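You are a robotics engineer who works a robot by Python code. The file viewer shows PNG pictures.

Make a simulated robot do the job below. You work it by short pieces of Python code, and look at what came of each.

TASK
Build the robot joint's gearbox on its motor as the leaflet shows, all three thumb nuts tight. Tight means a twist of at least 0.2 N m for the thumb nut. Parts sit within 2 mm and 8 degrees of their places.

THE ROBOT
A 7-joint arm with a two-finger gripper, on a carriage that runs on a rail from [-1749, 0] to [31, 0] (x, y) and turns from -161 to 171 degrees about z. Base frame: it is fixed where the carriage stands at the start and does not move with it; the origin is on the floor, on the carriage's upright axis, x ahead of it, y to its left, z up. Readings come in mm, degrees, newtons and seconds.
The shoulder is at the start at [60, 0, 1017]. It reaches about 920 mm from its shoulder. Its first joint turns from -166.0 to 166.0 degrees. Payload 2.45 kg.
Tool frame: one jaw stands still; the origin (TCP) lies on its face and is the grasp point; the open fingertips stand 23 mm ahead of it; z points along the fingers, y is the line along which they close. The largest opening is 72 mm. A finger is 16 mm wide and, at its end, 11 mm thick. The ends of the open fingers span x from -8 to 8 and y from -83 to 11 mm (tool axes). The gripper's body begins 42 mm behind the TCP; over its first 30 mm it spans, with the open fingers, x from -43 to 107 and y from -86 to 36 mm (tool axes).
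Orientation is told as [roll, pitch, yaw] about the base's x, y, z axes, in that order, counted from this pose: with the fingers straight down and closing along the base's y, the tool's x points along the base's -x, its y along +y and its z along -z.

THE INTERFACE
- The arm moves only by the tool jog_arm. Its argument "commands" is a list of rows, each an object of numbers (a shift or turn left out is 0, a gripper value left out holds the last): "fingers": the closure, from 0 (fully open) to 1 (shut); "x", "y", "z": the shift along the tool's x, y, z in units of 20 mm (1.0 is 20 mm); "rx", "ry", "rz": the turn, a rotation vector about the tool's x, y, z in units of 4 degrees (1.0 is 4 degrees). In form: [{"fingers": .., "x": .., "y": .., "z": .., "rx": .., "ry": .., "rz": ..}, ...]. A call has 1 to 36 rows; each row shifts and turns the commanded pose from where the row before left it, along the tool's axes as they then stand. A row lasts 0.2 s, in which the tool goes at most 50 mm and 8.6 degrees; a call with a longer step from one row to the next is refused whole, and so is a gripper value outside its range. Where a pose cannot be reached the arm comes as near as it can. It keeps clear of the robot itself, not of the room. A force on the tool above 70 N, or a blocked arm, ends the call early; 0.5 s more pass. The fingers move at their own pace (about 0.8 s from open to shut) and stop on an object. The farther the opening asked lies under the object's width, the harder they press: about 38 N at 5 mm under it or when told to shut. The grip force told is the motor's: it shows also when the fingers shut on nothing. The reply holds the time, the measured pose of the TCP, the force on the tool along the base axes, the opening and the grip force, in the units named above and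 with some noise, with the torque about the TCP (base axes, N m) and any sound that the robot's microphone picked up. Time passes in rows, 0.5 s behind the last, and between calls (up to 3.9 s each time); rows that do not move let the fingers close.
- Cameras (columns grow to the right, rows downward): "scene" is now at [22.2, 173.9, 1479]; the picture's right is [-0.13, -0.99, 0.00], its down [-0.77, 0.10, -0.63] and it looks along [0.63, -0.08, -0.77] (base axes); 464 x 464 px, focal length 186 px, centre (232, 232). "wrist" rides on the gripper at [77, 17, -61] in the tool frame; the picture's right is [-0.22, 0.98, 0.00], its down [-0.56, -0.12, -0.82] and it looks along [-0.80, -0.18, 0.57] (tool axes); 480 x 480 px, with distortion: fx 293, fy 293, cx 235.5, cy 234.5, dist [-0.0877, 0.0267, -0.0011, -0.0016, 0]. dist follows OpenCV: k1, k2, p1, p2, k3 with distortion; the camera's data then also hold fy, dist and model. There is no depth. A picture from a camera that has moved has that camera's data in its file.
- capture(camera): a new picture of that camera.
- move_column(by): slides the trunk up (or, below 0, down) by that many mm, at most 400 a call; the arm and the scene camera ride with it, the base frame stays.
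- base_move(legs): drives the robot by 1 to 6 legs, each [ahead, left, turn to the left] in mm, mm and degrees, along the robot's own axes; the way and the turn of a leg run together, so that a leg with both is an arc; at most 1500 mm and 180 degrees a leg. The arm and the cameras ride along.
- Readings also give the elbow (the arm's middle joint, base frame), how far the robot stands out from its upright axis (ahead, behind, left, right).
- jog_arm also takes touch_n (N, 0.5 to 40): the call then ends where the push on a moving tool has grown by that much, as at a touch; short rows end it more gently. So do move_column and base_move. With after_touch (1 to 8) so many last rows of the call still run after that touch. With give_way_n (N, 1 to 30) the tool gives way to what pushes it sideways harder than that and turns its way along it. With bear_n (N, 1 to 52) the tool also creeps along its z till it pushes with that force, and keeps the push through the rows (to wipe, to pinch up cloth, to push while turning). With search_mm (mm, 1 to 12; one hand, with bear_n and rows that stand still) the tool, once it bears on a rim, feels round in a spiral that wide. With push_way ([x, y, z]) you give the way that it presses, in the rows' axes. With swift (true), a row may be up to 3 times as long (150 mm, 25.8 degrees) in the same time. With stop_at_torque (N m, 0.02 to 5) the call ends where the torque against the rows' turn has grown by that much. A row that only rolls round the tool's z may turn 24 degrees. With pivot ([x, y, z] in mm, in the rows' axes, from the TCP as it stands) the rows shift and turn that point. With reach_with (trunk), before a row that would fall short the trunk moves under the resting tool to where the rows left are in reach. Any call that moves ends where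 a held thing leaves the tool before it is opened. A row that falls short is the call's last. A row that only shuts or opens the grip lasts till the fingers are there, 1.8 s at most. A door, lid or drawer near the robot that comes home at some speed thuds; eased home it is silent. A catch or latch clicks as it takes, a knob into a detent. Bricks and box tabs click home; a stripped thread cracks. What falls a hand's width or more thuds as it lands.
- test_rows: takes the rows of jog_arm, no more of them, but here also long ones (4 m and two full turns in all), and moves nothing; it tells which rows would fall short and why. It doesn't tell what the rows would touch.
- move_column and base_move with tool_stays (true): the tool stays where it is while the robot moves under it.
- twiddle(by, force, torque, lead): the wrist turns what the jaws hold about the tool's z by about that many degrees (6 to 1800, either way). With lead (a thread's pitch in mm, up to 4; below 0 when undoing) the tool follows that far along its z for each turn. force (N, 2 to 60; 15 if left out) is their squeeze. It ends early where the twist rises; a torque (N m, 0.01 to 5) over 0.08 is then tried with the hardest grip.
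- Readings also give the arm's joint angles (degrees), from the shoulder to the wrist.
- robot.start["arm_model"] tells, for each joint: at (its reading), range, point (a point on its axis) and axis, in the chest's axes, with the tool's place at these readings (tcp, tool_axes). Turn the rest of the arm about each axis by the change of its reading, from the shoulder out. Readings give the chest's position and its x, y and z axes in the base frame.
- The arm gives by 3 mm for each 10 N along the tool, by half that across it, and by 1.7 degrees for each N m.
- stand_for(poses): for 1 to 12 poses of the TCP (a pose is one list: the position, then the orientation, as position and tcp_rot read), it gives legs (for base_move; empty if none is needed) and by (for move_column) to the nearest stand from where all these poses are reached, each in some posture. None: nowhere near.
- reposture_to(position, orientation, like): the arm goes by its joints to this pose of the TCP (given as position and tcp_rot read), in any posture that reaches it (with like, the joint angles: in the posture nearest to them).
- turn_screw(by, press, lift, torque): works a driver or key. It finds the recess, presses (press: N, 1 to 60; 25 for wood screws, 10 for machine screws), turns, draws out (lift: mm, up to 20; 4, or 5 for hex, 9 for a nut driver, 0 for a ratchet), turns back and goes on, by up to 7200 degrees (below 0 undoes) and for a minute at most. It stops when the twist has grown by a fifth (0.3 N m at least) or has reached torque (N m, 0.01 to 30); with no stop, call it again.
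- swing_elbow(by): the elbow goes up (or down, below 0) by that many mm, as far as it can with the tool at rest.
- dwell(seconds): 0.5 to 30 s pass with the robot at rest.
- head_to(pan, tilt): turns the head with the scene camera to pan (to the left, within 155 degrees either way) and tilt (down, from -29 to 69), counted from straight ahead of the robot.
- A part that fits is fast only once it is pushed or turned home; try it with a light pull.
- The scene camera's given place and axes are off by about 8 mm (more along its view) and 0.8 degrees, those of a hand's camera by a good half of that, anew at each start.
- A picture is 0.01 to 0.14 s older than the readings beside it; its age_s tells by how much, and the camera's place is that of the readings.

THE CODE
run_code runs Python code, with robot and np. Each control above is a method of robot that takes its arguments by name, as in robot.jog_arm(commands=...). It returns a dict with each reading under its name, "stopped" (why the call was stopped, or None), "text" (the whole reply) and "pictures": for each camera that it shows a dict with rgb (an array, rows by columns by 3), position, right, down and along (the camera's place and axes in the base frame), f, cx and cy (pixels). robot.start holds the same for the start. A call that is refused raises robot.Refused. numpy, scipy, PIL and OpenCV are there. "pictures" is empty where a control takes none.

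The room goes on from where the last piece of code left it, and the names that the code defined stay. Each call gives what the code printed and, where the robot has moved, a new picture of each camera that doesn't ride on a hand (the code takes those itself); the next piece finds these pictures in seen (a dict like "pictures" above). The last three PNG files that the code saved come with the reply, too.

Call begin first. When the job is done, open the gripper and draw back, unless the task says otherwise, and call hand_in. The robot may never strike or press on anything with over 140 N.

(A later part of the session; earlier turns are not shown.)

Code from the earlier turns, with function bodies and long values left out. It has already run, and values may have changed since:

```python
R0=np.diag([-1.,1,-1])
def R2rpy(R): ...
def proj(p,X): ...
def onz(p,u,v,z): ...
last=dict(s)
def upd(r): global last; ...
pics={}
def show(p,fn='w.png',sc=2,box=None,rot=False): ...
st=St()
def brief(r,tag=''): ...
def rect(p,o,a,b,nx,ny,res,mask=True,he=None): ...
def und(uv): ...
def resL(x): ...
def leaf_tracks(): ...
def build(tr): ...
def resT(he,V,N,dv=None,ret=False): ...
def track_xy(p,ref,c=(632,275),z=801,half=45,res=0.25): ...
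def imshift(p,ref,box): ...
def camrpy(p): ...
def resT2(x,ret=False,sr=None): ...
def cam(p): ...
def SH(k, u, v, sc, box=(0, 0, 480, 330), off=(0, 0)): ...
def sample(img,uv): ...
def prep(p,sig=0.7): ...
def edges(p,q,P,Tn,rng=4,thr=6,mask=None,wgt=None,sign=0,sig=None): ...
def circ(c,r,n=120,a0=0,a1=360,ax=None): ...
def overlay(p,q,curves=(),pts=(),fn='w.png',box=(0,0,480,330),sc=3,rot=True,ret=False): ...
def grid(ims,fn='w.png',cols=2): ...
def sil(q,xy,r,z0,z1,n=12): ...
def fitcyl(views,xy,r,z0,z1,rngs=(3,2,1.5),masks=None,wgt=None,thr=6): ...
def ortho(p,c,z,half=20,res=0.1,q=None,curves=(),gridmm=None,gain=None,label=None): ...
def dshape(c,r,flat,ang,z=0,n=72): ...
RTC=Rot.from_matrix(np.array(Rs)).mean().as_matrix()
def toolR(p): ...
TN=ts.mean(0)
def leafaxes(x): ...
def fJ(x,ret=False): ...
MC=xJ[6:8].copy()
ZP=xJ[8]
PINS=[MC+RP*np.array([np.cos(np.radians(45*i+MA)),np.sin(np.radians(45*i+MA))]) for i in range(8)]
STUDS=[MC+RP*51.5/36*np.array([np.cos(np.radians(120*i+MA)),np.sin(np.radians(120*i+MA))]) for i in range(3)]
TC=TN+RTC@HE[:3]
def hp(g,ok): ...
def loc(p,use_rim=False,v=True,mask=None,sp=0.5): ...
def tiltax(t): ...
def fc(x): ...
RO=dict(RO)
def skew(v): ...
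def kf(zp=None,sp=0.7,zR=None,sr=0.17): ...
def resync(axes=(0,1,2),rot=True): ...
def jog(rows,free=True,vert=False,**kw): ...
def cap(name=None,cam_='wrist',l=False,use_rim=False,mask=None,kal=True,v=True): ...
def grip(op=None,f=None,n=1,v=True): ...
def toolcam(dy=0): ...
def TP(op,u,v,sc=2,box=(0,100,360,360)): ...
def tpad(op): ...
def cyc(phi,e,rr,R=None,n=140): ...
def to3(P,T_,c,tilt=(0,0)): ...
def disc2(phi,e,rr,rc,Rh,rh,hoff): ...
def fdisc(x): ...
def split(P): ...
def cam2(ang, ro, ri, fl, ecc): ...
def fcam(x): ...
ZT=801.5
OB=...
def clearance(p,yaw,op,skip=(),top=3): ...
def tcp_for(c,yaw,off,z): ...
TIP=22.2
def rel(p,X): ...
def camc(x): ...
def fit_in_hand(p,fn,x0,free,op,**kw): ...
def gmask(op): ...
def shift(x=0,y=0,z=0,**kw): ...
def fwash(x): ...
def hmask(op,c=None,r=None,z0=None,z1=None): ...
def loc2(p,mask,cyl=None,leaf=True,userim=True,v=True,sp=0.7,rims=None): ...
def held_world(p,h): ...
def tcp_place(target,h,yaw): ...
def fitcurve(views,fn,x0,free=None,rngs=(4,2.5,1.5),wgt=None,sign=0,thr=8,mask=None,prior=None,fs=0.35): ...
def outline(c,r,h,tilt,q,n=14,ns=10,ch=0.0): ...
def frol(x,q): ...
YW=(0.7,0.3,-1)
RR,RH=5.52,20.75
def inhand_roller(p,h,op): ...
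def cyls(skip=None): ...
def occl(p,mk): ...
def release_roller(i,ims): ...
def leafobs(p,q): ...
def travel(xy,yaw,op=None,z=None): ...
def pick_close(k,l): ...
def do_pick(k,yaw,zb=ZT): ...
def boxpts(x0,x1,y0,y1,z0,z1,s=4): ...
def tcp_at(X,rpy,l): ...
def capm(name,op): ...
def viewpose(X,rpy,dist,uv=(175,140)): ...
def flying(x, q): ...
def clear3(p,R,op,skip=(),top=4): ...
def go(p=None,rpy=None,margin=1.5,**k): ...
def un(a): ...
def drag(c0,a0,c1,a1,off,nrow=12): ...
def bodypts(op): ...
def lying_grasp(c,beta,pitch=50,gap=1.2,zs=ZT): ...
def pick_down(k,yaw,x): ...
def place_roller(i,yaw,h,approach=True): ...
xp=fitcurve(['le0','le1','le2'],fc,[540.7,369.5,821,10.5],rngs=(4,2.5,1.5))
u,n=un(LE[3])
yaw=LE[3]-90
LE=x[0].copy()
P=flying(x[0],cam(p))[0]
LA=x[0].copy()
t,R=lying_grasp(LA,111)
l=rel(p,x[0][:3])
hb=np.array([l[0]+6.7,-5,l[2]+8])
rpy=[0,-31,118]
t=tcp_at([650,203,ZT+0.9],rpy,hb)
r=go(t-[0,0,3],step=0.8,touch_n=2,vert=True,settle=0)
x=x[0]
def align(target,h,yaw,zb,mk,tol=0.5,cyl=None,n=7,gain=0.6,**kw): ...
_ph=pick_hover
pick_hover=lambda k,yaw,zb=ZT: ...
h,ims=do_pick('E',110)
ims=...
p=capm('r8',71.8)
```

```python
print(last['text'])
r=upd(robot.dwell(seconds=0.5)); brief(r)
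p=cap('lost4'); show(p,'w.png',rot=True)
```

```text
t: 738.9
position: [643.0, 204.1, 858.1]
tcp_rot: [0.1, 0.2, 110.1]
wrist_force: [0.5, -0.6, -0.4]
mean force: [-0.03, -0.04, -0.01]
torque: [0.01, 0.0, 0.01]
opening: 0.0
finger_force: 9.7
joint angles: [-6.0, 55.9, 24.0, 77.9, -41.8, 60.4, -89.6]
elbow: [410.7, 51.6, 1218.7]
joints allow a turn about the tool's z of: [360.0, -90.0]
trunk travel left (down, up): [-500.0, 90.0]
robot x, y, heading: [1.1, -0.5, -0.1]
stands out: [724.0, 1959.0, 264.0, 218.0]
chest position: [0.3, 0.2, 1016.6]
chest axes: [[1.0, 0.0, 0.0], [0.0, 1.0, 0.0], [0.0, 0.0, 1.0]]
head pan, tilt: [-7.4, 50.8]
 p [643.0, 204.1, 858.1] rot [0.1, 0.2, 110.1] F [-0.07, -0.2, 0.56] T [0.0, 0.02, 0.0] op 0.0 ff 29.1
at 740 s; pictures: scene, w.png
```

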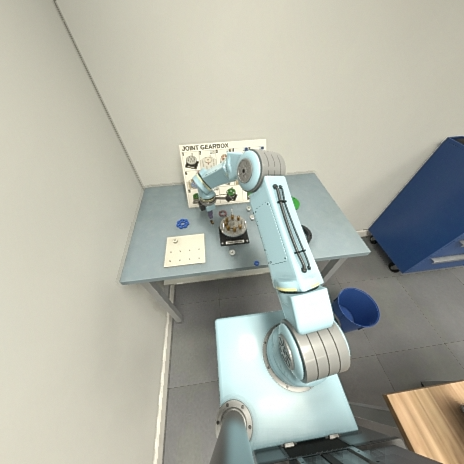

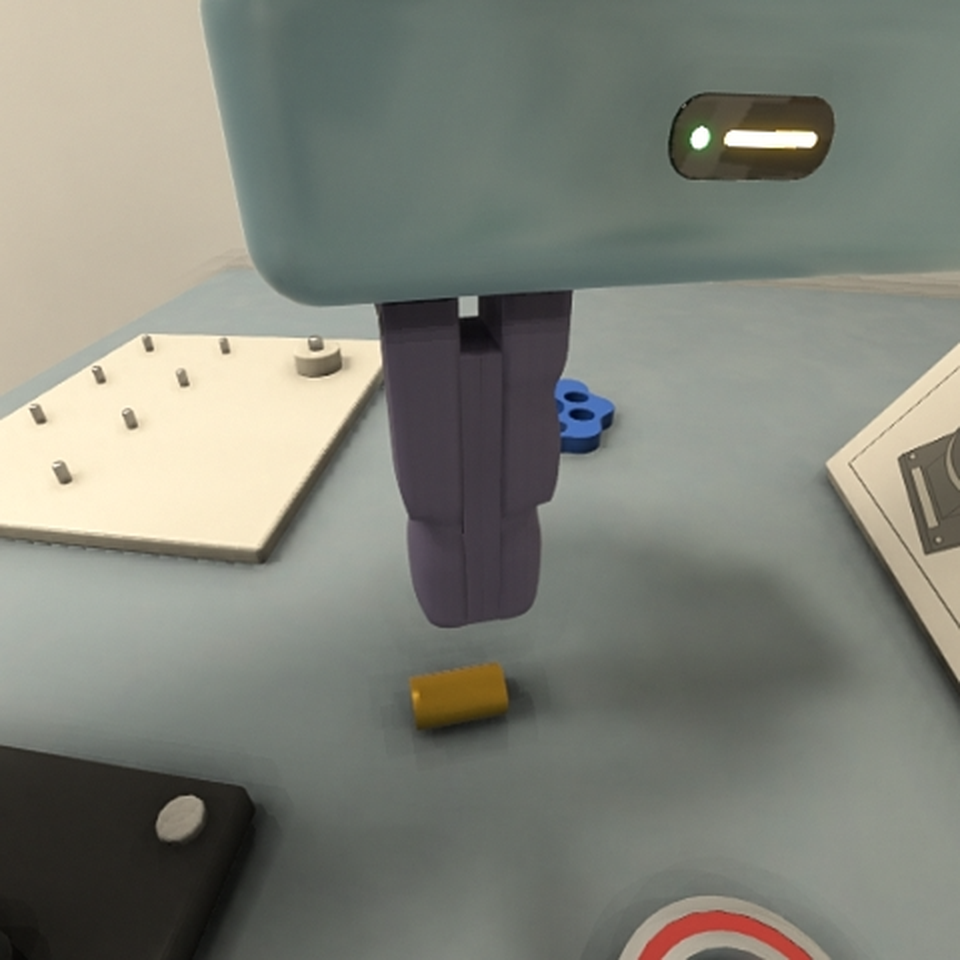

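```python
def turn_lying(x0,yaw,yaw2):
    "take a lying roller by its ends and lay it at the work spot"
    p=cap(l=True); x=fitcurve([p],flying,x0,free=[0,1,3],wgt=YW,thr=10,rngs=(12,8,5,3,2,1.5)); print(x); L=x[0].copy()
    P=flying(L,cam(p))[0]; ims=[overlay(p,cam(p),[P[:12],P[12:24]],proj(cam(p),P[24:]),box=(120,60,360,260),sc=2,ret=True)]; grid(ims)
    assert x[1]<0.45 and x[2]>25
    yaw=yaw+((L[3]-90-yaw+90)%180-90); t=tcp_for(L,yaw,11.7,ZT+1.5+TIP); st.skip=('table',); print(yaw,clear3(t,[0,0,yaw],28,skip=st.skip))
    go([t[0],t[1],850],[0,0,yaw],fingers=1-28/71.8,v=False,step=10)
    r=go(t,step=3,touch_n=2,vert=True); 
    p=cap(); x=fitcurve([p],flying,L,free=[0,1,3],wgt=YW,thr=10,rngs=(4,3,2,1.5)); l=rel(p,x[0][:3]); print(x,l)
    assert abs(l[0])<2.5 and -14.5<l[1]<-10
    grip(0,n=2); go([None,None,t[2]+4],step=2,v=False)
    go(tcp_for((649.5,224.5),yaw2,10.3,t[2]+4),[0,0,yaw2],step=8,astep=5,v=False)
    r=go([None,None,821],step=1,touch_n=2,vert=True,settle=0)
    grip(27,v=False); shift(y=1.0,v=False); go([None,None,860],step=6,v=False); st.skip=()
    p=cap(l=True); x=fitcurve([p],flying,[649.5,224,ZT+5.9,111,5.6,20.7],free=[0,1,3],wgt=YW,thr=10,rngs=(8,5,3,2,1.5)); print(x)
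    P=flying(x[0],cam(p))[0]; ims+=[overlay(p,cam(p),[P[:12],P[12:24]],proj(cam(p),P[24:]),box=(120,60,360,260),sc=2,ret=True)]; grid(ims)
    return x[0]
c0=onz(cam(p),479-458/2,479-696/2,ZT+5.9); print(c0)
LA=turn_lying([*c0,20,5.6,20.7],110,201)
```

```text
[638.57 199.18 807.4 ]
loc n 0 0 tcp [643.44 202.27 859.86] d [0. 0. 0.] sd [0.5 0.5 0.5] res None rpy [  0.07   0.06 110.03]
(array([638.31, 199.66, 807.4 ,  20.9 ,   5.6 ,  20.7 ]), 0.22, 44)
110.9047205077128 [(5.6, 'motor', 'cam'), (12.6, 'stud0', 'cam'), (15.4, 'motor', 'body'), (19.7, 'stud0', 'wrist')]
 p [626.6, 196.2, 824.5] rot [-0.1, 0.1, 110.8] F [-0.02, 0.38, -0.12] T [-0.03, 0.02, -0.01] op 28.0 ff 0.0 
(array([638.01, 199.76, 807.4 ,  19.58,   5.6 ,  20.7 ]), 0.16, 22) [ -0.07 -11.9   17.71]
grip 1.000 p [626.7, 196.2, 824.5] rot [-0.1, 0.1, 110.8] F [0.27, -0.05, 0.18] T [0.02, 0.0, 0.02] op 20.7 ff 38.0 
 p [652.5, 214.5, 823.9] rot [0.2, -0.1, -159.2] F [0.0, 0.0, 0.7] T [0.01, 0.04, 0.01] op 20.7 ff 38.3 stopped in row 7: the force on the tool changed by as much as was asked; the commanded pose now lies on the row's line, as far along as the tool got
loc n 0 0 tcp [653.4  213.91 860.92] d [0. 0. 0.] sd [0.5 0.5 0.5] res None rpy [   0.15   -0.15 -158.63]
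(array([650.15, 224.17, 807.4 , 110.49,   5.6 ,  20.7 ]), 0.17, 39)
at 755 s; pictures: scene, w.png
```

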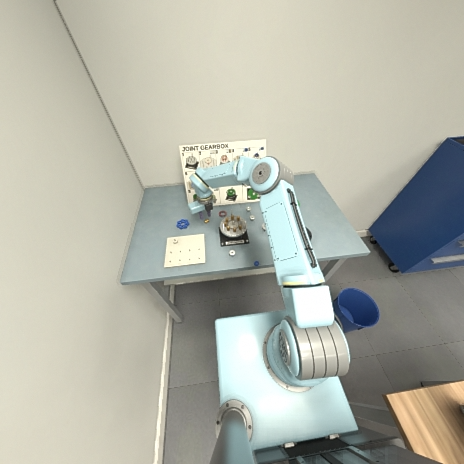

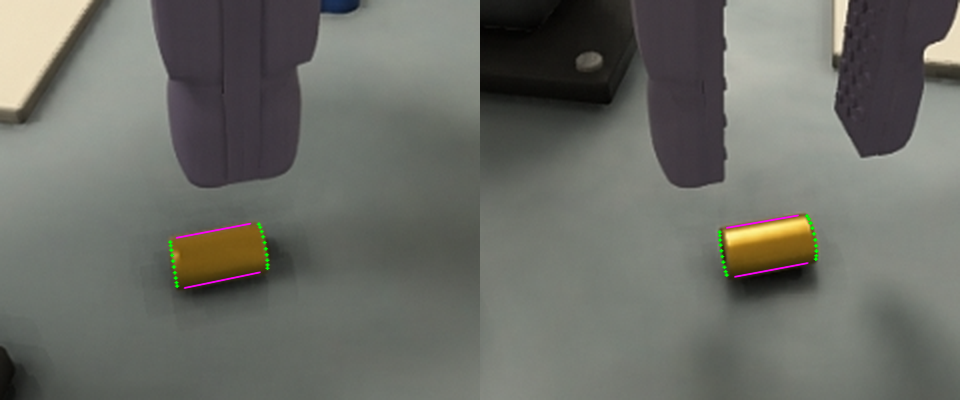

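```python
print(last['joint angles'])
def stand_up(LA):
    go([630,250,940],v=False); go(None,[0,0,111],v=False)
    t,R=lying_grasp(LA,111)
    go(t+[0,0,60],R,fingers=1-19/71.8,v=False); go(t+[0,0,25],step=10,v=False)
    p=cap('st1'); x=fitcurve([p],flying,LA,free=[0,1,3],wgt=YW,thr=10,rngs=(8,5,3,2,1.5)); print(x)
    assert np.linalg.norm(x[0][:2]-LA[:2])<3
    LA=x[0].copy(); t,R=lying_grasp(LA,111)
    st.skip=('table',)
    r=go(t+[0,0,5],step=4,touch_n=2.5,vert=True,v=False); assert not r['stopped']
    r=go(t-[0,0,4],step=0.8,touch_n=2,vert=True,settle=0)
    p=cap('st2'); x=fitcurve([p],flying,LA,free=[0,1,3],wgt=YW,thr=10,rngs=(5,3,2,1.5)); l=rel(p,x[0][:3]); print(x,l)
    ims=[overlay(p,cam(p),[],box=(150,100,310,260),sc=2.5,ret=True)]
    assert np.linalg.norm(l-[-1.3,-7,20.5])<2.5
    grip(0,n=2); go(st.p+[0,0,12],step=3,v=False)
    hb=np.array([l[0]+6.7,-5,l[2]+8])
    rpy=[0,-31,118]; t=tcp_at([650,203,ZT+0.9],rpy,hb); st.skip=()
    go([642,222,850],step=6,settle=0,v=False)
    go(t+[0,0,22],rpy,step=8,astep=4,v=False)
    st.skip=('table',)
    r=go(t+[0,0,5],step=4,touch_n=2.5,vert=True,v=False); assert not r['stopped']
    r=go(t-[0,0,3],step=0.8,touch_n=2,vert=True,settle=0); assert r['stopped']
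    grip(14,v=False); upd(robot.dwell(seconds=0.7)); grip(19,v=False)
    p=cap('st6'); ims+=[overlay(p,cam(p),[],box=(150,60,310,220),sc=2.5,ret=True)]
    shift(y=1.5,v=False); go([None,None,870],step=5,v=False); st.skip=()
    go([645,205,885],[0,0,110],v=False)
    p=cap('st7'); x=fitcurve([p],frol,[650,203.5,ZT,0,0,RR,RH],free=[0,1],wgt=YW,thr=10,rngs=(9,6,4,2,1.5)); print(x); x=x[0]
    ims+=[overlay(p,cam(p),[frol(x,cam(p))[0]],box=(150,60,310,220),sc=2.5,ret=True)]; grid(ims,cols=3)
    RO['rE']=x[:3]+[0,0,RH]; OB['rE']=(*x[:2],5.8,823)
stand_up(LA)
```

```text
[2.3, 63.6, 45.0, 73.7, -66.4, 72.2, -172.9]
(array([649.96, 225.98, 807.4 , 110.87,   5.6 ,  20.7 ]), 0.17, 22)
 p [636.7, 238.2, 821.8] rot [-0.1, 50.2, 110.7] F [0.0, -0.1, 0.7] T [0.01, -0.01, -0.02] op 18.3 ff 0.1 stopped in row 11: the force on the tool changed by as much as was asked; the commanded pose now lies on the row's line, as far along as the tool got
(array([650.02, 225.02, 807.4 , 110.99,   5.6 ,  20.7 ]), 0.19, 30) [-1.62 -6.95 20.5 ]
grip 1.000 p [636.8, 238.1, 821.8] rot [-0.1, 50.2, 110.7] F [-0.18, 0.05, 0.21] T [-0.02, 0.0, -0.01] op 9.8 ff 38.1 
 p [651.9, 190.8, 829.7] rot [0.0, -31.1, 117.9] F [-0.3, 1.3, 0.4] T [0.03, 0.03, 0.0] op 9.8 ff 38.0 stopped in row 9: the force on the tool changed by as much as was asked; the commanded pose now lies on the row's line, as far along as the tool got
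(array([649.46, 204.61, 801.5 ,   0.  ,   0.  ,   5.52,  20.75]), 0.25, 37)
at 786 s; pictures: scene, w.png
```

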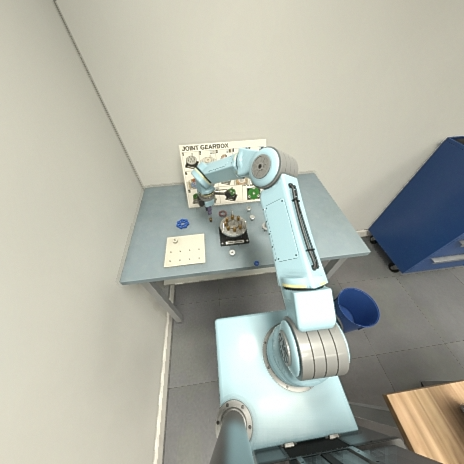

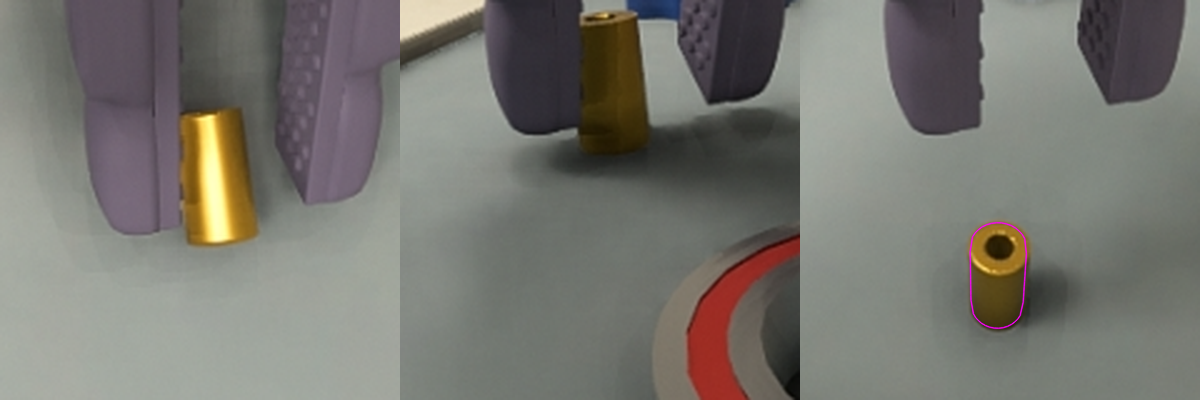

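```python
p,x=pick_hover('E',110); p,l=pick_down('E',110,x)
assert abs(l[0])<1.8 and -10<l[1]<-5.3
grip(0,n=2); z0=st.p[2]; go([None,None,z0+3],step=1.5,v=False)
h=np.array([l[0],-5.2,l[2]]); log=[]
ref=cap()
for i in range(14):
    q=[{'y':0.3},{'y':-0.3}] if i%3==0 else ([{'x':0.3},{'x':-0.3}] if i%3==1 else [{'z':-0.2},{'z':0.2}])
    r=jog(q+[{}]*3,free=False); p=cap(kal=False)
    try: sh=imshift(p,ref,(212,160,234,212))
    except Exception: sh=None
    print(r['t'],r['opening'],r['finger_force'],r['stopped'],sh)
    if r['opening']<8: break
grid([overlay(a,cam(a),[],box=(170,120,290,240),sc=4,ret=True) for a in (ref,p)])
```

```text
loc n 0 0 tcp [642.72 202.03 857.4 ] d [0. 0. 0.] sd [0.5 0.5 0.5] res None rpy [ -0.12   0.23 110.13]
fit (array([649.59, 204.32, 801.5 ,   0.  ,   0.  ,   5.52,  20.75]), 0.29, 37)
loc n 0 0 tcp [643.09 202.21 829.71] d [0. 0. 0.] sd [0.5 0.5 0.5] res None rpy [ -0.26   0.22 110.02]
at grasp [649.76 204.23 801.5 ] (0.17, 23) [ -0.27  -6.83 -28.25]
grip 1.000 p [642.8, 202.2, 829.7] rot [0.2, 0.0, 110.0] F [0.28, 0.16, 0.3] T [-0.01, -0.01, 0.02] op 10.1 ff 38.2 
796.0 10.1 37.6 None [-0.03 -0.02]
797.1 10.1 38.5 None [-0.   -0.04]
798.2 10.1 38.2 None [-0.01  0.02]
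799.3 10.1 37.6 None [0.   0.06]
800.4 10.1 37.7 None [0.   0.04]
801.5 10.1 37.7 None [0.01 0.01]
802.6 10.1 37.8 None [-0.02  0.02]
803.7 10.1 38.1 None [-0.01  0.06]
804.8 10.1 38.4 None [0.01 0.04]
805.9 10.1 37.9 None [0.02 0.03]
807.0 10.1 37.9 None [-0.03  0.08]
808.1 10.1 37.7 None [-0.01  0.05]
809.2 10.1 38.1 None [-0.02  0.09]
810.3 10.1 38.6 None [-0.02  0.04]
at 810 s; pictures: scene, w.png
```

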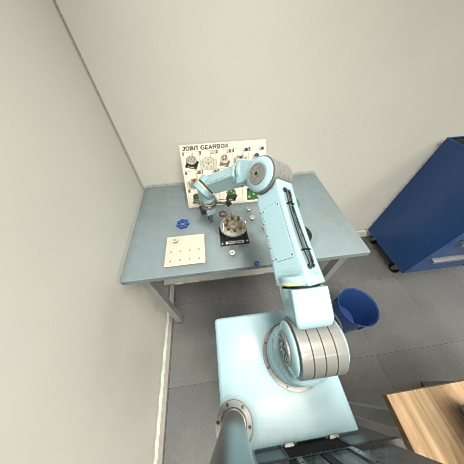

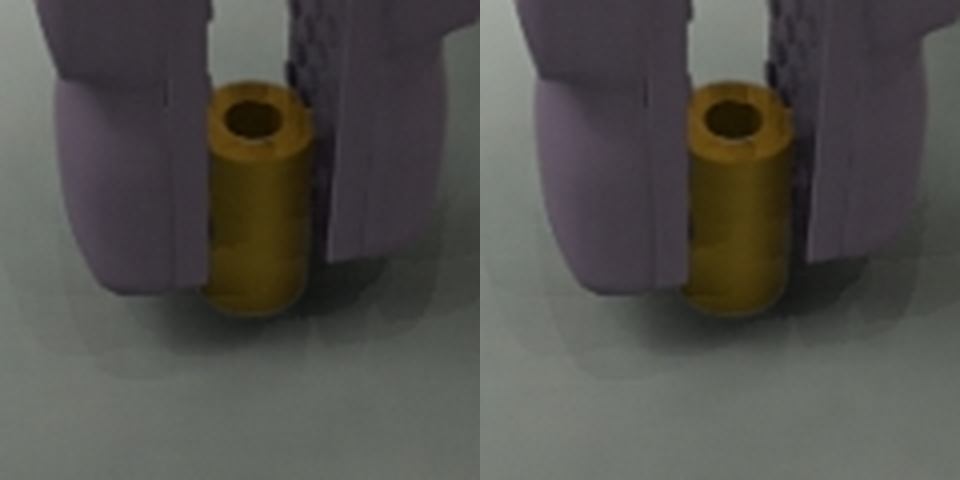

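```python
def prove(n=8,minop=5):
    for i in range(n):
        q=[{'y':0.3},{'y':-0.3}] if i%2==0 else [{'x':0.3},{'x':-0.3}]
        r=jog(q+[{}]*3,free=False)
        if r['stopped'] or r['opening']<minop: brief(r); raise RuntimeError('lost in test %d'%i)
    print('hold proved',r['opening'],r['finger_force'])
go([None,None,z0+35],step=6,v=False); prove(8,8)
p=cap(); h=inhand_roller(p,h,10.8); print(h)
ok,ims=place_roller(6,8,h[0]); print(ok); grid(ims,cols=3)
go([535,112,975],[0,12,0],fingers=0,v=False); p=capm('r8',71.8)
overlay(p,cam(p),[outline([*PINS[i],ZP],5.8,20.7,(0,0),cam(p))[0] for i in range(8)],box=(100,0,380,220),sc=4,fn='w1.png')
```

```text
hold proved 10.1 37.7
(array([ -0.82,  -5.12, -28.25,   0.  ,   0.  ,   5.52,  20.75]), 0.14, 18)
clear [(10.3, 'pin5', 'fix'), (11.6, 'pin7', 'fix')]
  align err [ 0.31 -0.26 -0.75] sd [0.04 0.03 0.04] rpy [-0.06  0.01  8.19]
 p [545.6, 74.4, 905.2] rot [-0.1, 0.1, 8.2] F [-0.1, 1.4, 0.0] T [0.0, 0.01, 0.04] op 10.1 ff 37.6 stopped in row 6: the force on the tool changed by as much as was asked; the commanded pose now lies on the row's line, as far along as the tool got
  down err [ 0.2   0.26 -0.12]
True
loc2 leaf 59 edges 126 tcp [534.55 111.79 974.9 ] sd [0.04 0.03 0.05] res 0.38 rpy [-0.01 12.1  -0.31]
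at 840 s; pictures: scene, w.png, w1.png
```

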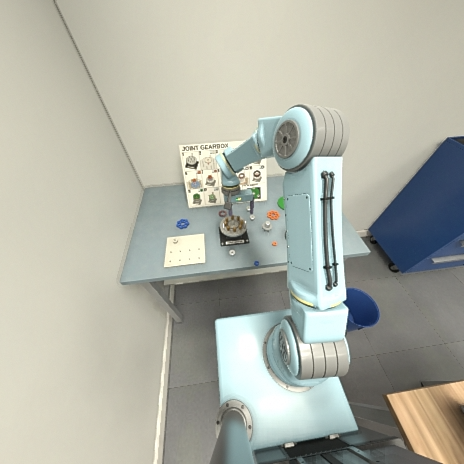

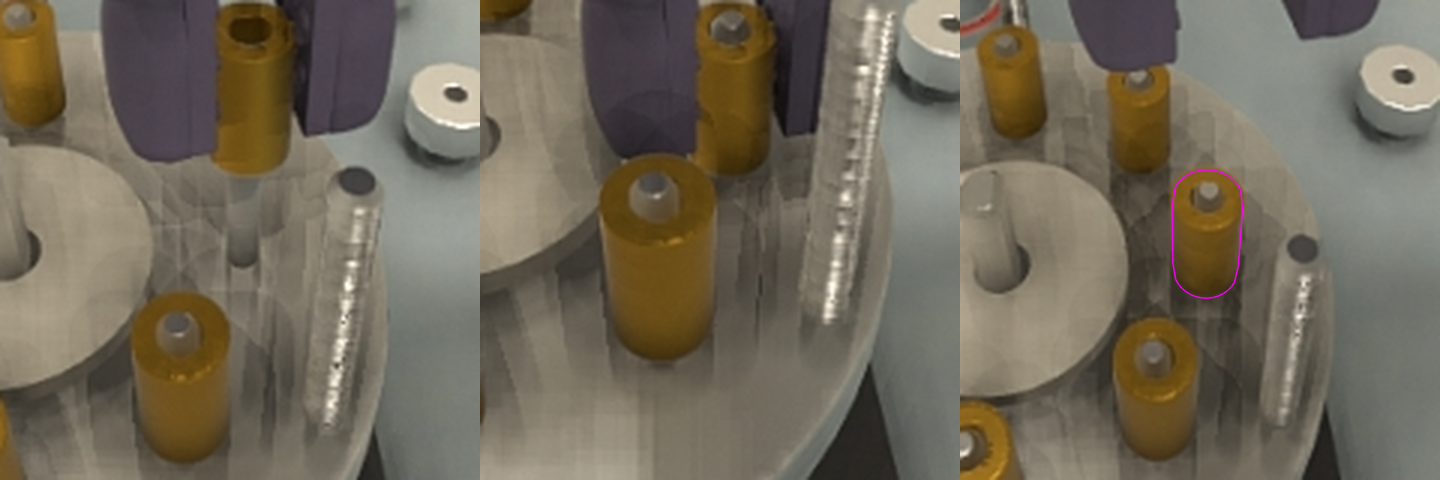

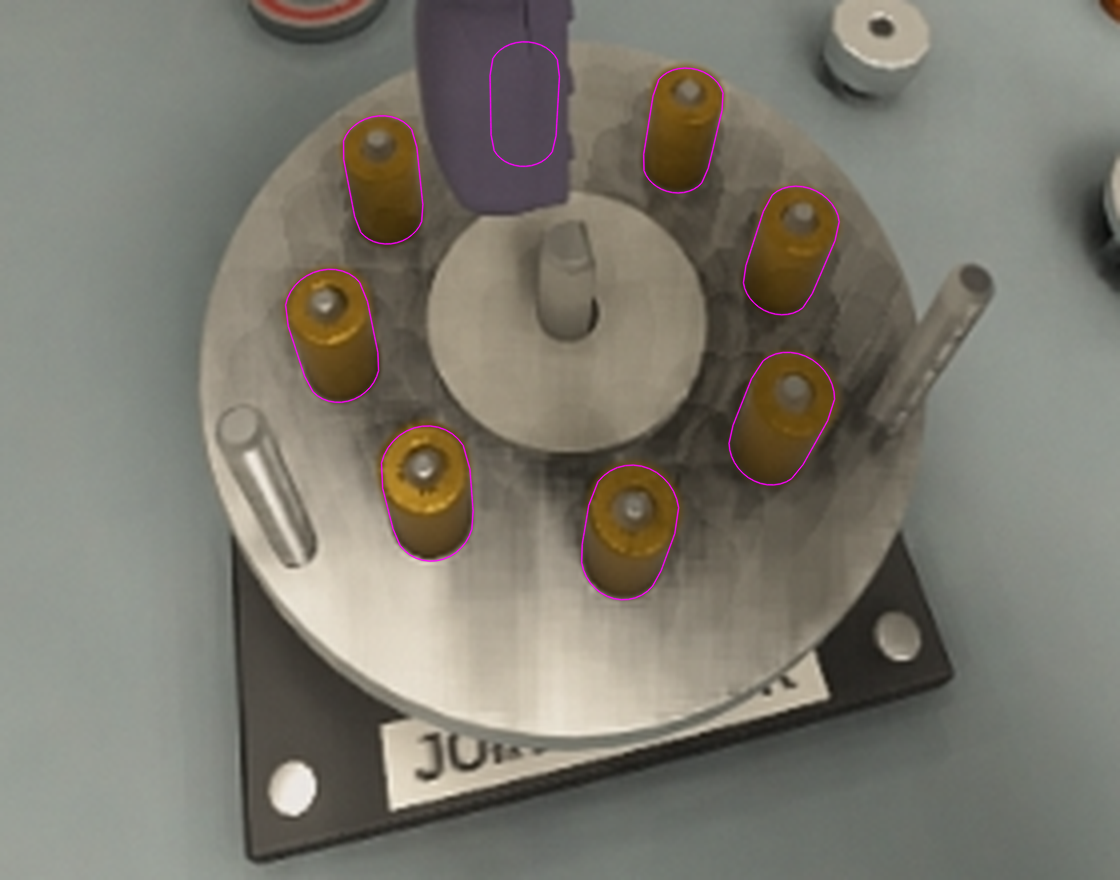

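```python
XB=np.array([385.6,30.4,809.4]); OB['bcam']=(385.6,30.4,10,810)
grip(30,v=False)
for i,rpy in enumerate([[0,5,-30],[0,5,30],[0,0,100]]):
    t=viewpose(XB,rpy,160,(215,125)); go([t[0],t[1],975 if i==0 else 900],rpy,v=False); go(t,v=False); p=cap(f'bc{i}',l=True); print(t,last['joint angles'])
grid([ortho(f'bc{i}',XB,809.3,16,0.06,gridmm=5) for i in range(3)]+[overlay(pics['bc2'],cam('bc2'),[],box=(100,20,340,260),sc=2.2,ret=True)])
```

```text
loc n 34 0 tcp [394.86  39.62 876.34] d [-0.27 -0.9  -0.94] sd [0.34 0.1  0.06] res 0.25 rpy [ -0.06   5.22 -29.94]
[395.07  39.87 877.77] [4.7, 28.4, 12.1, 135.9, -13.6, 23.9, 37.4]
loc n 0 0 tcp [381.87  43.24 877.75] d [0. 0. 0.] sd [0.5 0.5 0.5] res None rpy [ 0.02  5.22 30.21]
[382.13  43.34 877.77] [8.8, 28.7, 21.2, 137.8, -37.9, 26.8, 3.1]
loc n 0 0 tcp [373.17  25.59 877.99] d [0. 0. 0.] sd [0.5 0.5 0.5] res None rpy [-0.17 -0.16 99.83]
[373.29  25.69 877.81] [24.1, 29.7, 34.7, 142.5, -59.8, 23.5, -46.7]
at 850 s; pictures: scene, w.png
```

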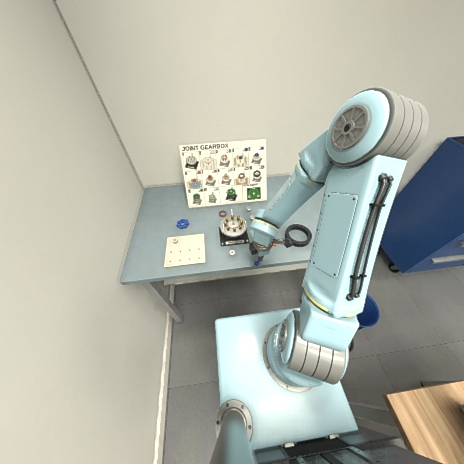

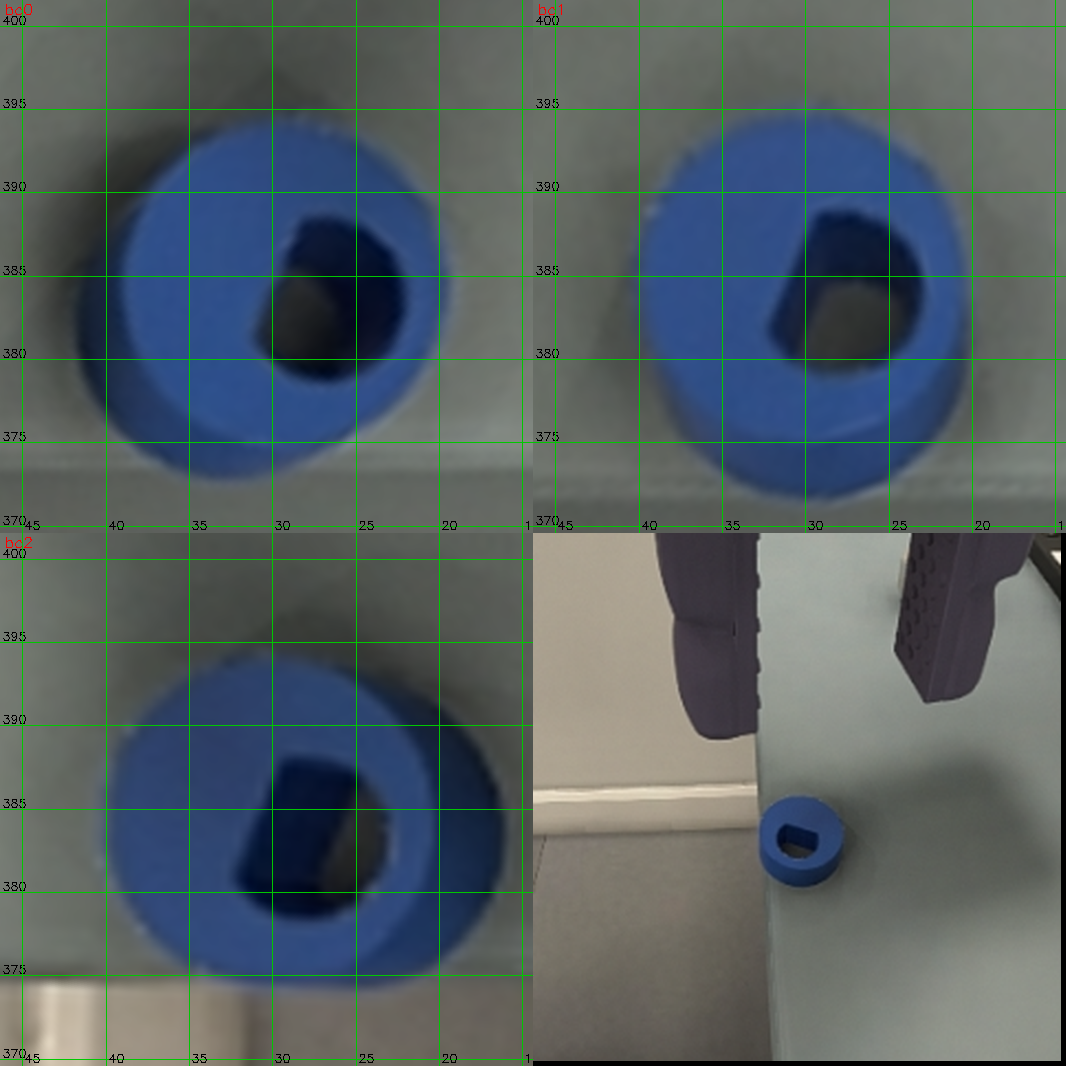

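```python
xbc=fitcurve(['bc0','bc1','bc2'],fcam,[383.5,27.7,809.3,69,0,0,9.84,4.8,3.07,2.5],free=[0,1,2,3,6,7,8,9],rngs=(3,2,1.5)); print(xbc)
xbc=fitcurve(['bc2'],fcam,[383.5,27.7,809.3,69,0,0,9.84,4.8,3.07,2.5],free=[0,1,3],rngs=(3,2,1.5)); print(xbc); xbc=xbc[0]
yaw=91.5; t=tcp_for(camc(xbc),yaw,11.2,ZT+1.0+TIP); OB.pop('bcam'); st.skip=('table',)
go(t,[0,0,yaw],test=True)
go([t[0],t[1],850],[0,0,yaw],fingers=1-27/71.8,step=10); print(last['joint angles'])
p=cap('bc3'); xbc=fitcurve([p],fcam,xbc,free=[0,1,3],rngs=(4,2,1.5)); print(xbc); xbc=xbc[0]
t=tcp_for(camc(xbc),yaw,11.2,ZT+1.0+TIP)
r=go(t+[0,0,10],step=4,touch_n=2,vert=True,v=False); assert not r['stopped']
r=go(t,step=2,touch_n=2,vert=True); print(last['joint angles'])
p=cap('bc4'); x2=fitcurve([p],fcam,xbc,free=[0,1,3],rngs=(4,2,1.5)); print(x2); l=R0@rel(p,[*camc(x2[0]),809.3]); print(l)
overlay(p,cam(p),[],box=(120,100,340,260),sc=4)
```

```text
code32:8: RuntimeWarning: invalid value encountered in arccos
  a0=np.arccos(fl/ri); a=np.exp(1j*np.linspace(a0+0.2,2*np.pi-a0-0.2,20)); Ps.append(ri*a);Ts.append(-1j*a)
(array([383.27,  27.49, 810.23,  67.59,   0.  ,   0.  ,   9.74,   4.84,   3.  ,   2.45]), 0.19, 203)
(array([383.27,  27.95, 809.3 ,  66.96,   0.  ,   0.  ,   9.84,   4.8 ,   3.07,   2.5 ]), 0.1, 68)
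every row is in reach
 p [373.3, 31.3, 850.0] rot [-0.2, -0.2, 91.6] F [0.08, -0.05, 0.2] T [0.03, 0.0, 0.01] op 27.0 ff 0.0 
[14.4, 32.4, 23.7, 142.9, -65.3, 16.2, -29.2]
(array([383.39,  27.79, 809.3 ,  66.46,   0.  ,   0.  ,   9.84,   4.8 ,   3.07,   2.5 ]), 0.12, 66)
 p [373.3, 29.4, 823.9] rot [-0.1, -0.2, 91.7] F [-0.14, -0.43, 0.02] T [-0.04, -0.01, 0.0] op 27.0 ff 0.0 
[3.9, 35.3, 11.0, 143.0, -73.5, 7.5, -17.0]
(array([383.35,  27.59, 809.3 ,  65.8 ,   0.  ,   0.  ,   9.84,   4.8 ,   3.07,   2.5 ]), 0.2, 64)
[ -0.29 -11.56 -15.37]
at 854 s; pictures: scene, w.png
```

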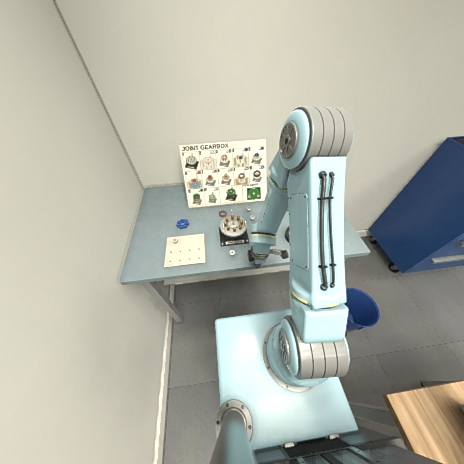

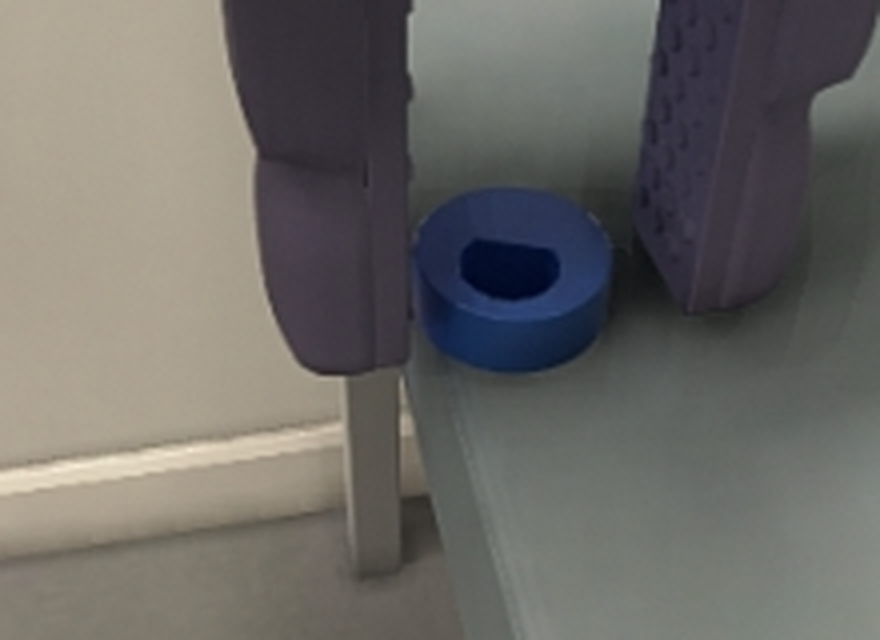

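```python
grip(0,n=2); z0=st.p[2]; go([None,None,z0+3],step=1.5,v=False)
go([432,-15,z0+3],step=10,v=False); st.skip=()
go([None,None,z0+35],step=6,v=False); prove(8,15)
p=cap('bc5',kal=False)
hx=fit_in_hand(p,fcam,[l[0]-2.25,-9.5+1.07,l[2],66.5-91.6,0,0,9.84,4.8,3.07,2.5],[0,1,3],18.5,rngs=(3,2,1.5)); print(hx,camc(hx[0]))
print(fit_in_hand(p,fcam,hx[0],[0,1,2,3,4,5],18.5,rngs=(2,1.5)))
HC=hx[0]; pp=fit_in_hand.p; P=fcam(HC)[0]
grid([overlay(pp,cam(pp),[P[:40],P[40:]],box=(170,130,270,230),sc=6,ret=True),ortho(pp,camc(HC),HC[2],15,0.05,curves=[P[:40],P[40:]],gain=1)])
```

```text
grip 1.000 p [373.3, 29.3, 823.9] rot [-0.1, -0.2, 91.7] F [-0.23, -0.09, 0.08] T [0.06, 0.01, 0.0] op 18.8 ff 37.8 
hold proved 18.8 38.2
(array([ -2.09,  -8.43, -15.37, -30.36,   0.  ,   0.  ,   9.84,   4.8 ,   3.07,   2.5 ]), 0.3, 46) [ 0.06 -9.69]
(array([ -2.16,  -8.44, -15.31, -22.53,   0.04,  -0.02,   9.84,   4.8 ,   3.07,   2.5 ]), 0.12, 45)
at 869 s; pictures: scene, w.png
```

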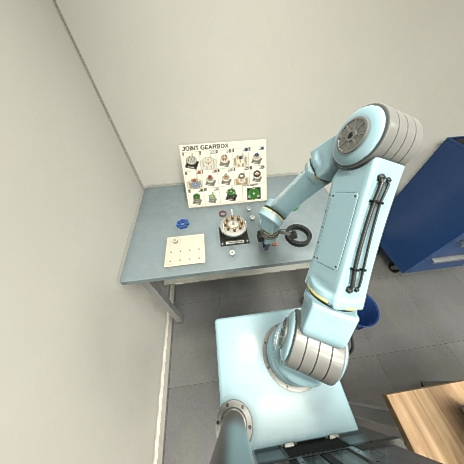

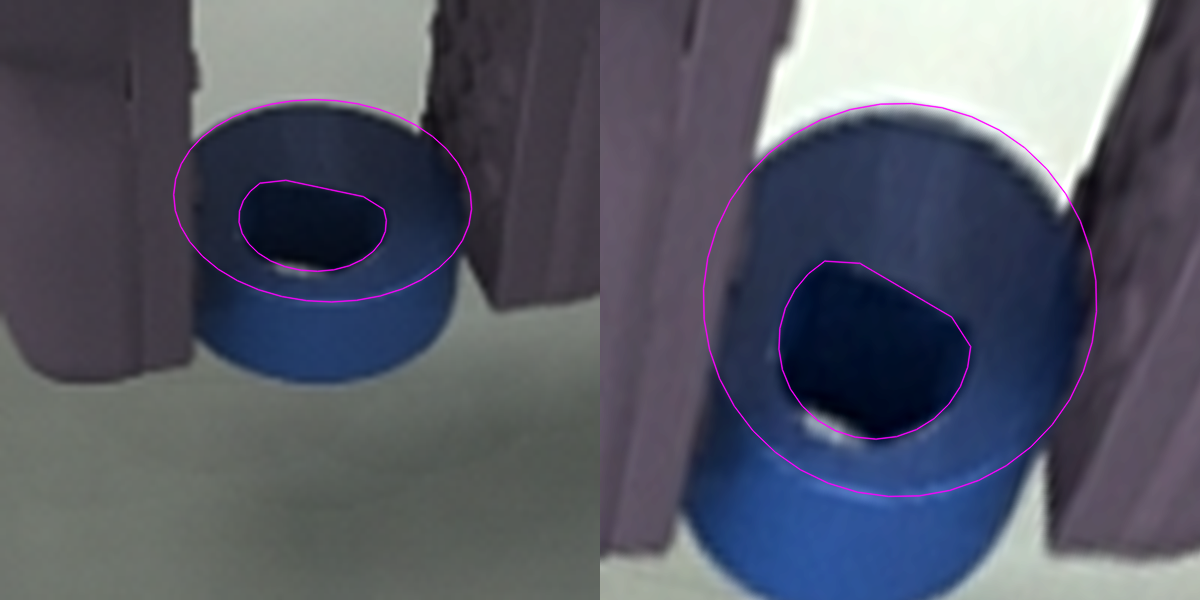

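```python
def toolpic(rgb):
    q=toolcam(); pp=dict(rgb=rgb,f=q['f'],fy=q['fy'],cx=q['cx'],cy=q['cy'],dist=q['dist'])
    for i,k in enumerate(('right','down','along')): pp[k]=R0@RTC[:,i]
    pp['position']=R0@TN; pp['fix']=R0@TC; return pp
def avgcap(n=3):
    return toolpic(np.mean([robot.capture(camera='wrist')['pictures']['wrist']['rgb'].astype(float) for _ in range(n)],0).round().astype(np.uint8))
fr=[]
for y in [60,20,-20,-65]:
    go([432,-10,865],[0,0,y],step=10,astep=5,v=False); fr.append(avgcap())
ims=[]
for pp in fr:
    a=fitcurve([pp],fcam,[-2.1,-8.4,-15.37,-25,0,0,9.84,4.8,3.07,2.5],free=[0,1,3],mask=gmask(18.8),rngs=(2,1.5),thr=5)
    b=fitcurve([pp],fcam,a[0],free=[0,1,3,4,5],mask=gmask(18.8),rngs=(2,1.5),thr=5); print(a,b)
    ims.append(ortho(pp,(0,-9.6),-15.37,13,0.07,gain=1))
a=fitcurve(fr,fcam,[-2.1,-8.4,-15.37,-25,0,0,9.84,4.8,3.07,2.5],free=[0,1,3,4,5,6,7,8],mask=gmask(18.8),rngs=(2,1.5),thr=5); print(a)
P=fcam(a[0])[0]
ims+=[ortho(pp,(0,-9.6),-15.37,13,0.07,gain=1,curves=[P[:40],P[40:]]) for pp in fr]
grid(ims,cols=4)
```

```text
(array([ -2.28,  -8.24, -15.37, -25.77,   0.  ,   0.  ,   9.84,   4.8 ,   3.07,   2.5 ]), 0.22, 49) (array([ -2.15,  -8.3 , -15.37, -21.29,   0.03,  -0.01,   9.84,   4.8 ,   3.07,   2.5 ]), 0.17, 49)
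(array([ -2.34,  -8.25, -15.37, -24.98,   0.  ,   0.  ,   9.84,   4.8 ,   3.07,   2.5 ]), 0.19, 49) (array([ -2.21,  -8.32, -15.37, -20.26,   0.03,   0.  ,   9.84,   4.8 ,   3.07,   2.5 ]), 0.18, 49)
(array([ -2.33,  -8.31, -15.37, -25.57,   0.  ,   0.  ,   9.84,   4.8 ,   3.07,   2.5 ]), 0.19, 48) (array([ -2.29,  -8.33, -15.37, -22.94,   0.02,  -0.  ,   9.84,   4.8 ,   3.07,   2.5 ]), 0.17, 49)
(array([ -2.11,  -8.33, -15.37, -29.55,   0.  ,   0.  ,   9.84,   4.8 ,   3.07,   2.5 ]), 0.3, 47) (array([ -2.08,  -8.35, -15.37, -24.69,   0.03,  -0.02,   9.84,   4.8 ,   3.07,   2.5 ]), 0.11, 48)
(array([ -2.15,  -8.34, -15.37, -23.16,   0.02,  -0.01,   9.63,   4.82,   2.91,   2.5 ]), 0.17, 203)
at 878 s; pictures: scene, w.png
```

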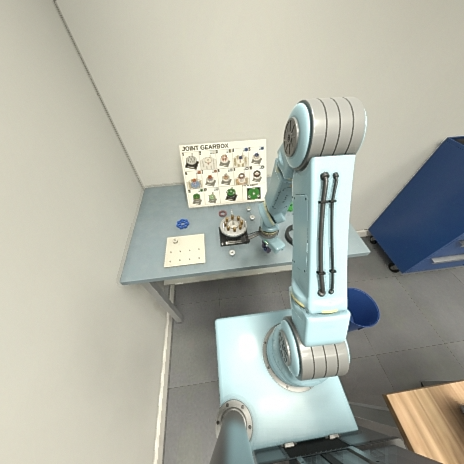

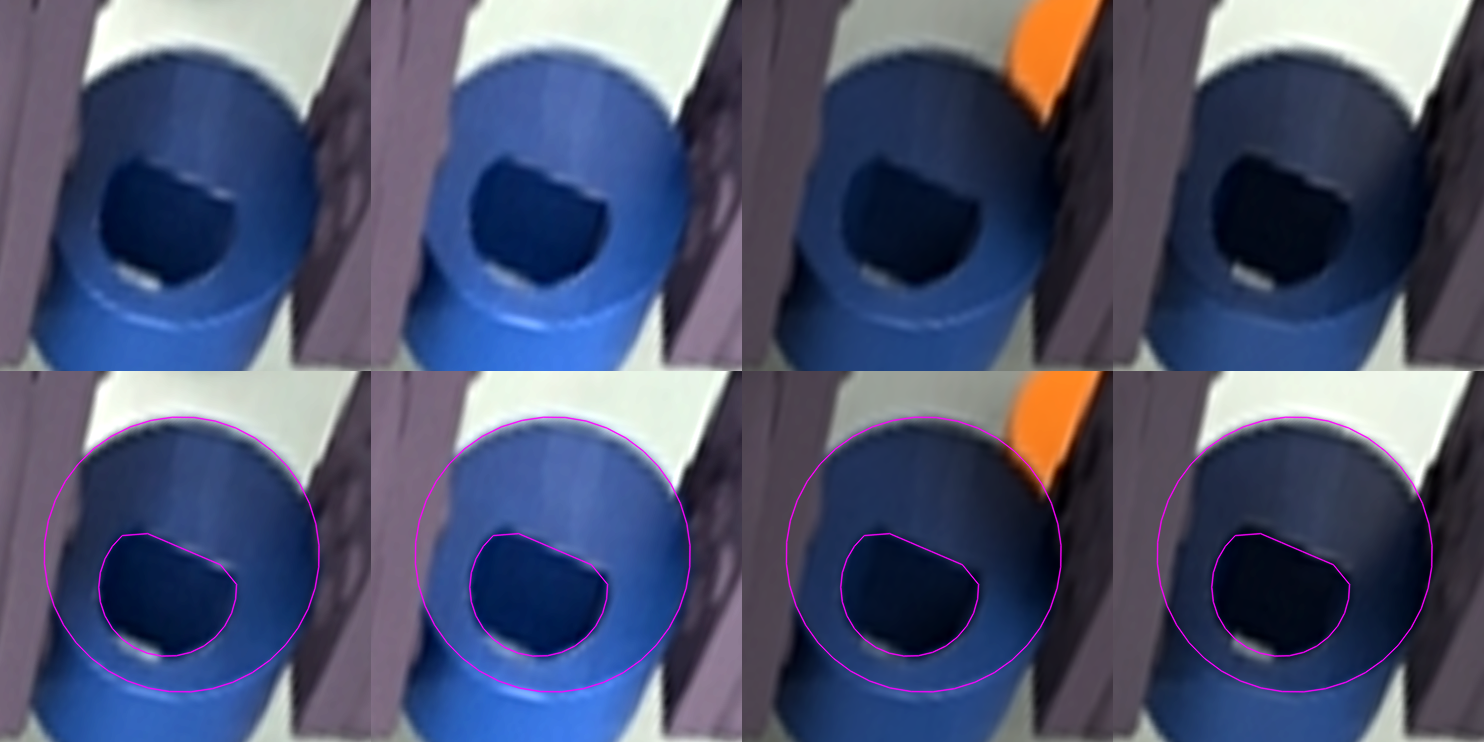

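```python
hb=np.array([-2.2,-8.32,-23.3]); yaw=-66.5
SC=[(STUDS[i],2.83,890,920) for i in range(3)]
def cyls(skip=None): return SC
mk=hmask(18.8,(0,-9.6),10,-15,-24)
st.skip=('shaft',)
print(clear3(tcp_place([*MC,880.4],hb,yaw),[0,0,yaw],23,skip=('shaft','motor')))
go([None,None,957],step=12,v=False)
go(tcp_place([*MC,957-23.3],hb,yaw),[0,0,yaw],step=15,astep=5,v=False)
go(tcp_place([*MC,912],hb,yaw),step=10,v=False,settle=0); go(tcp_place([*MC,905.5],hb,yaw),step=2.5,v=False)
p,e=align(MC,hb,yaw,905.5,mk,tol=0.35)
print(fitcurve([toolpic(p['rgb'])],fcam,[-2.2,-8.3,-15.37,-23.5,0.02,0,9.63,4.82,2.95,2.5],free=[0,1,3],mask=gmask(18.8),rngs=(2,1.5),thr=5))
overlay(p,cam(p),[dshape(MC,4.5,2.7,-90,880.4)],box=(100,20,360,260),sc=4)
```

```text
[(-0.2, 'pin5', 'mov'), (3.5, 'pin4', 'mov'), (5.6, 'pin0', 'fix'), (7.5, 'pin1', 'fix')]
  align err [0.13 0.   1.18] sd [0.03 0.04 0.05] rpy [ -0.1    0.17 -66.45]
(array([ -2.04,  -8.28, -15.37, -28.65,   0.02,   0.  ,   9.63,   4.82,   2.95,   2.5 ]), 0.31, 45)
at 885 s; pictures: scene, w.png
```

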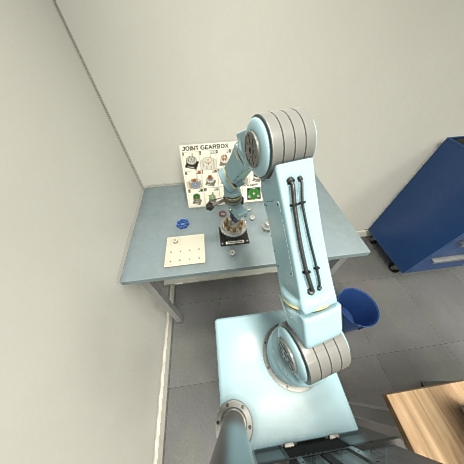

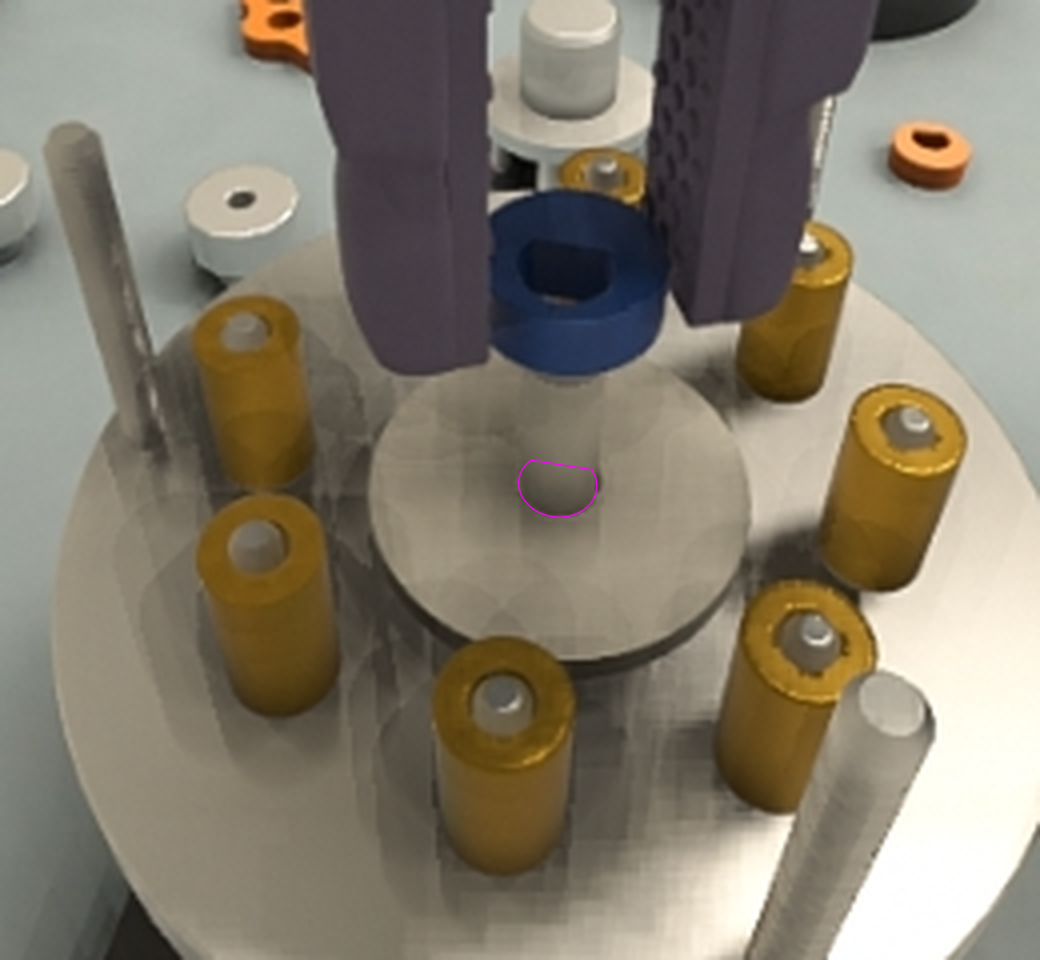

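```python
st.skip=('shaft','motor')
r=go([None,None,897-hb[2]],step=1,touch_n=3,vert=True,settle=2,free=False)
p=cap('bc7'); loc2(p,occl(p,mk),cyl=SC); e=held_world(p,hb)-[*MC,0]; print(e)
ims=[overlay(p,cam(p),[],box=(140,60,320,240),sc=3.5,ret=True)]
if not r['stopped']:
    r=go([None,None,883.5-hb[2]],step=2,touch_n=4,vert=True,settle=1,free=False)
    if not r['stopped']: r=go([None,None,877.5-hb[2]],step=1,touch_n=3,vert=True,settle=0,free=False)
    p=cap('bc8'); loc2(p,occl(p,mk),cyl=SC); e=held_world(p,hb)-[*MC,0]; print(e)
    ims+=[overlay(p,cam(p),[],box=(140,60,320,240),sc=3.5,ret=True)]
grid(ims)
```

```text
p [554.1, 106.0, 920.1] rot [-0.1, 0.1, -66.5] F [0.06, 0.05, 0.0] T [0.02, 0.01, 0.02] op 18.8 ff 38.3 
loc2 leaf 22 edges 116 tcp [554.49 105.95 919.44] sd [0.03 0.03 0.05] res 0.49 rpy [ -0.08   0.26 -66.53]
[  0.04   0.14 896.16]
 p [553.9, 105.2, 907.7] rot [0.0, 0.1, -66.5] F [-0.1, 2.8, 0.6] T [0.07, 0.02, -0.04] op 18.8 ff 37.9 
 p [554.5, 105.9, 904.1] rot [-0.1, 0.0, -66.5] F [0.1, 0.9, 0.6] T [-0.02, -0.03, 0.0] op 18.8 ff 38.2 stopped in row 4: the force on the tool changed by as much as was asked; the commanded pose now lies on the row's line, as far along as the tool got
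loc2 leaf 20 edges 121 tcp [554.15 105.87 904.09] sd [0.03 0.03 0.05] res 0.44 rpy [ -0.09   0.17 -66.48]
[ -0.29   0.02 880.81]
at 891 s; pictures: scene, w.png
```

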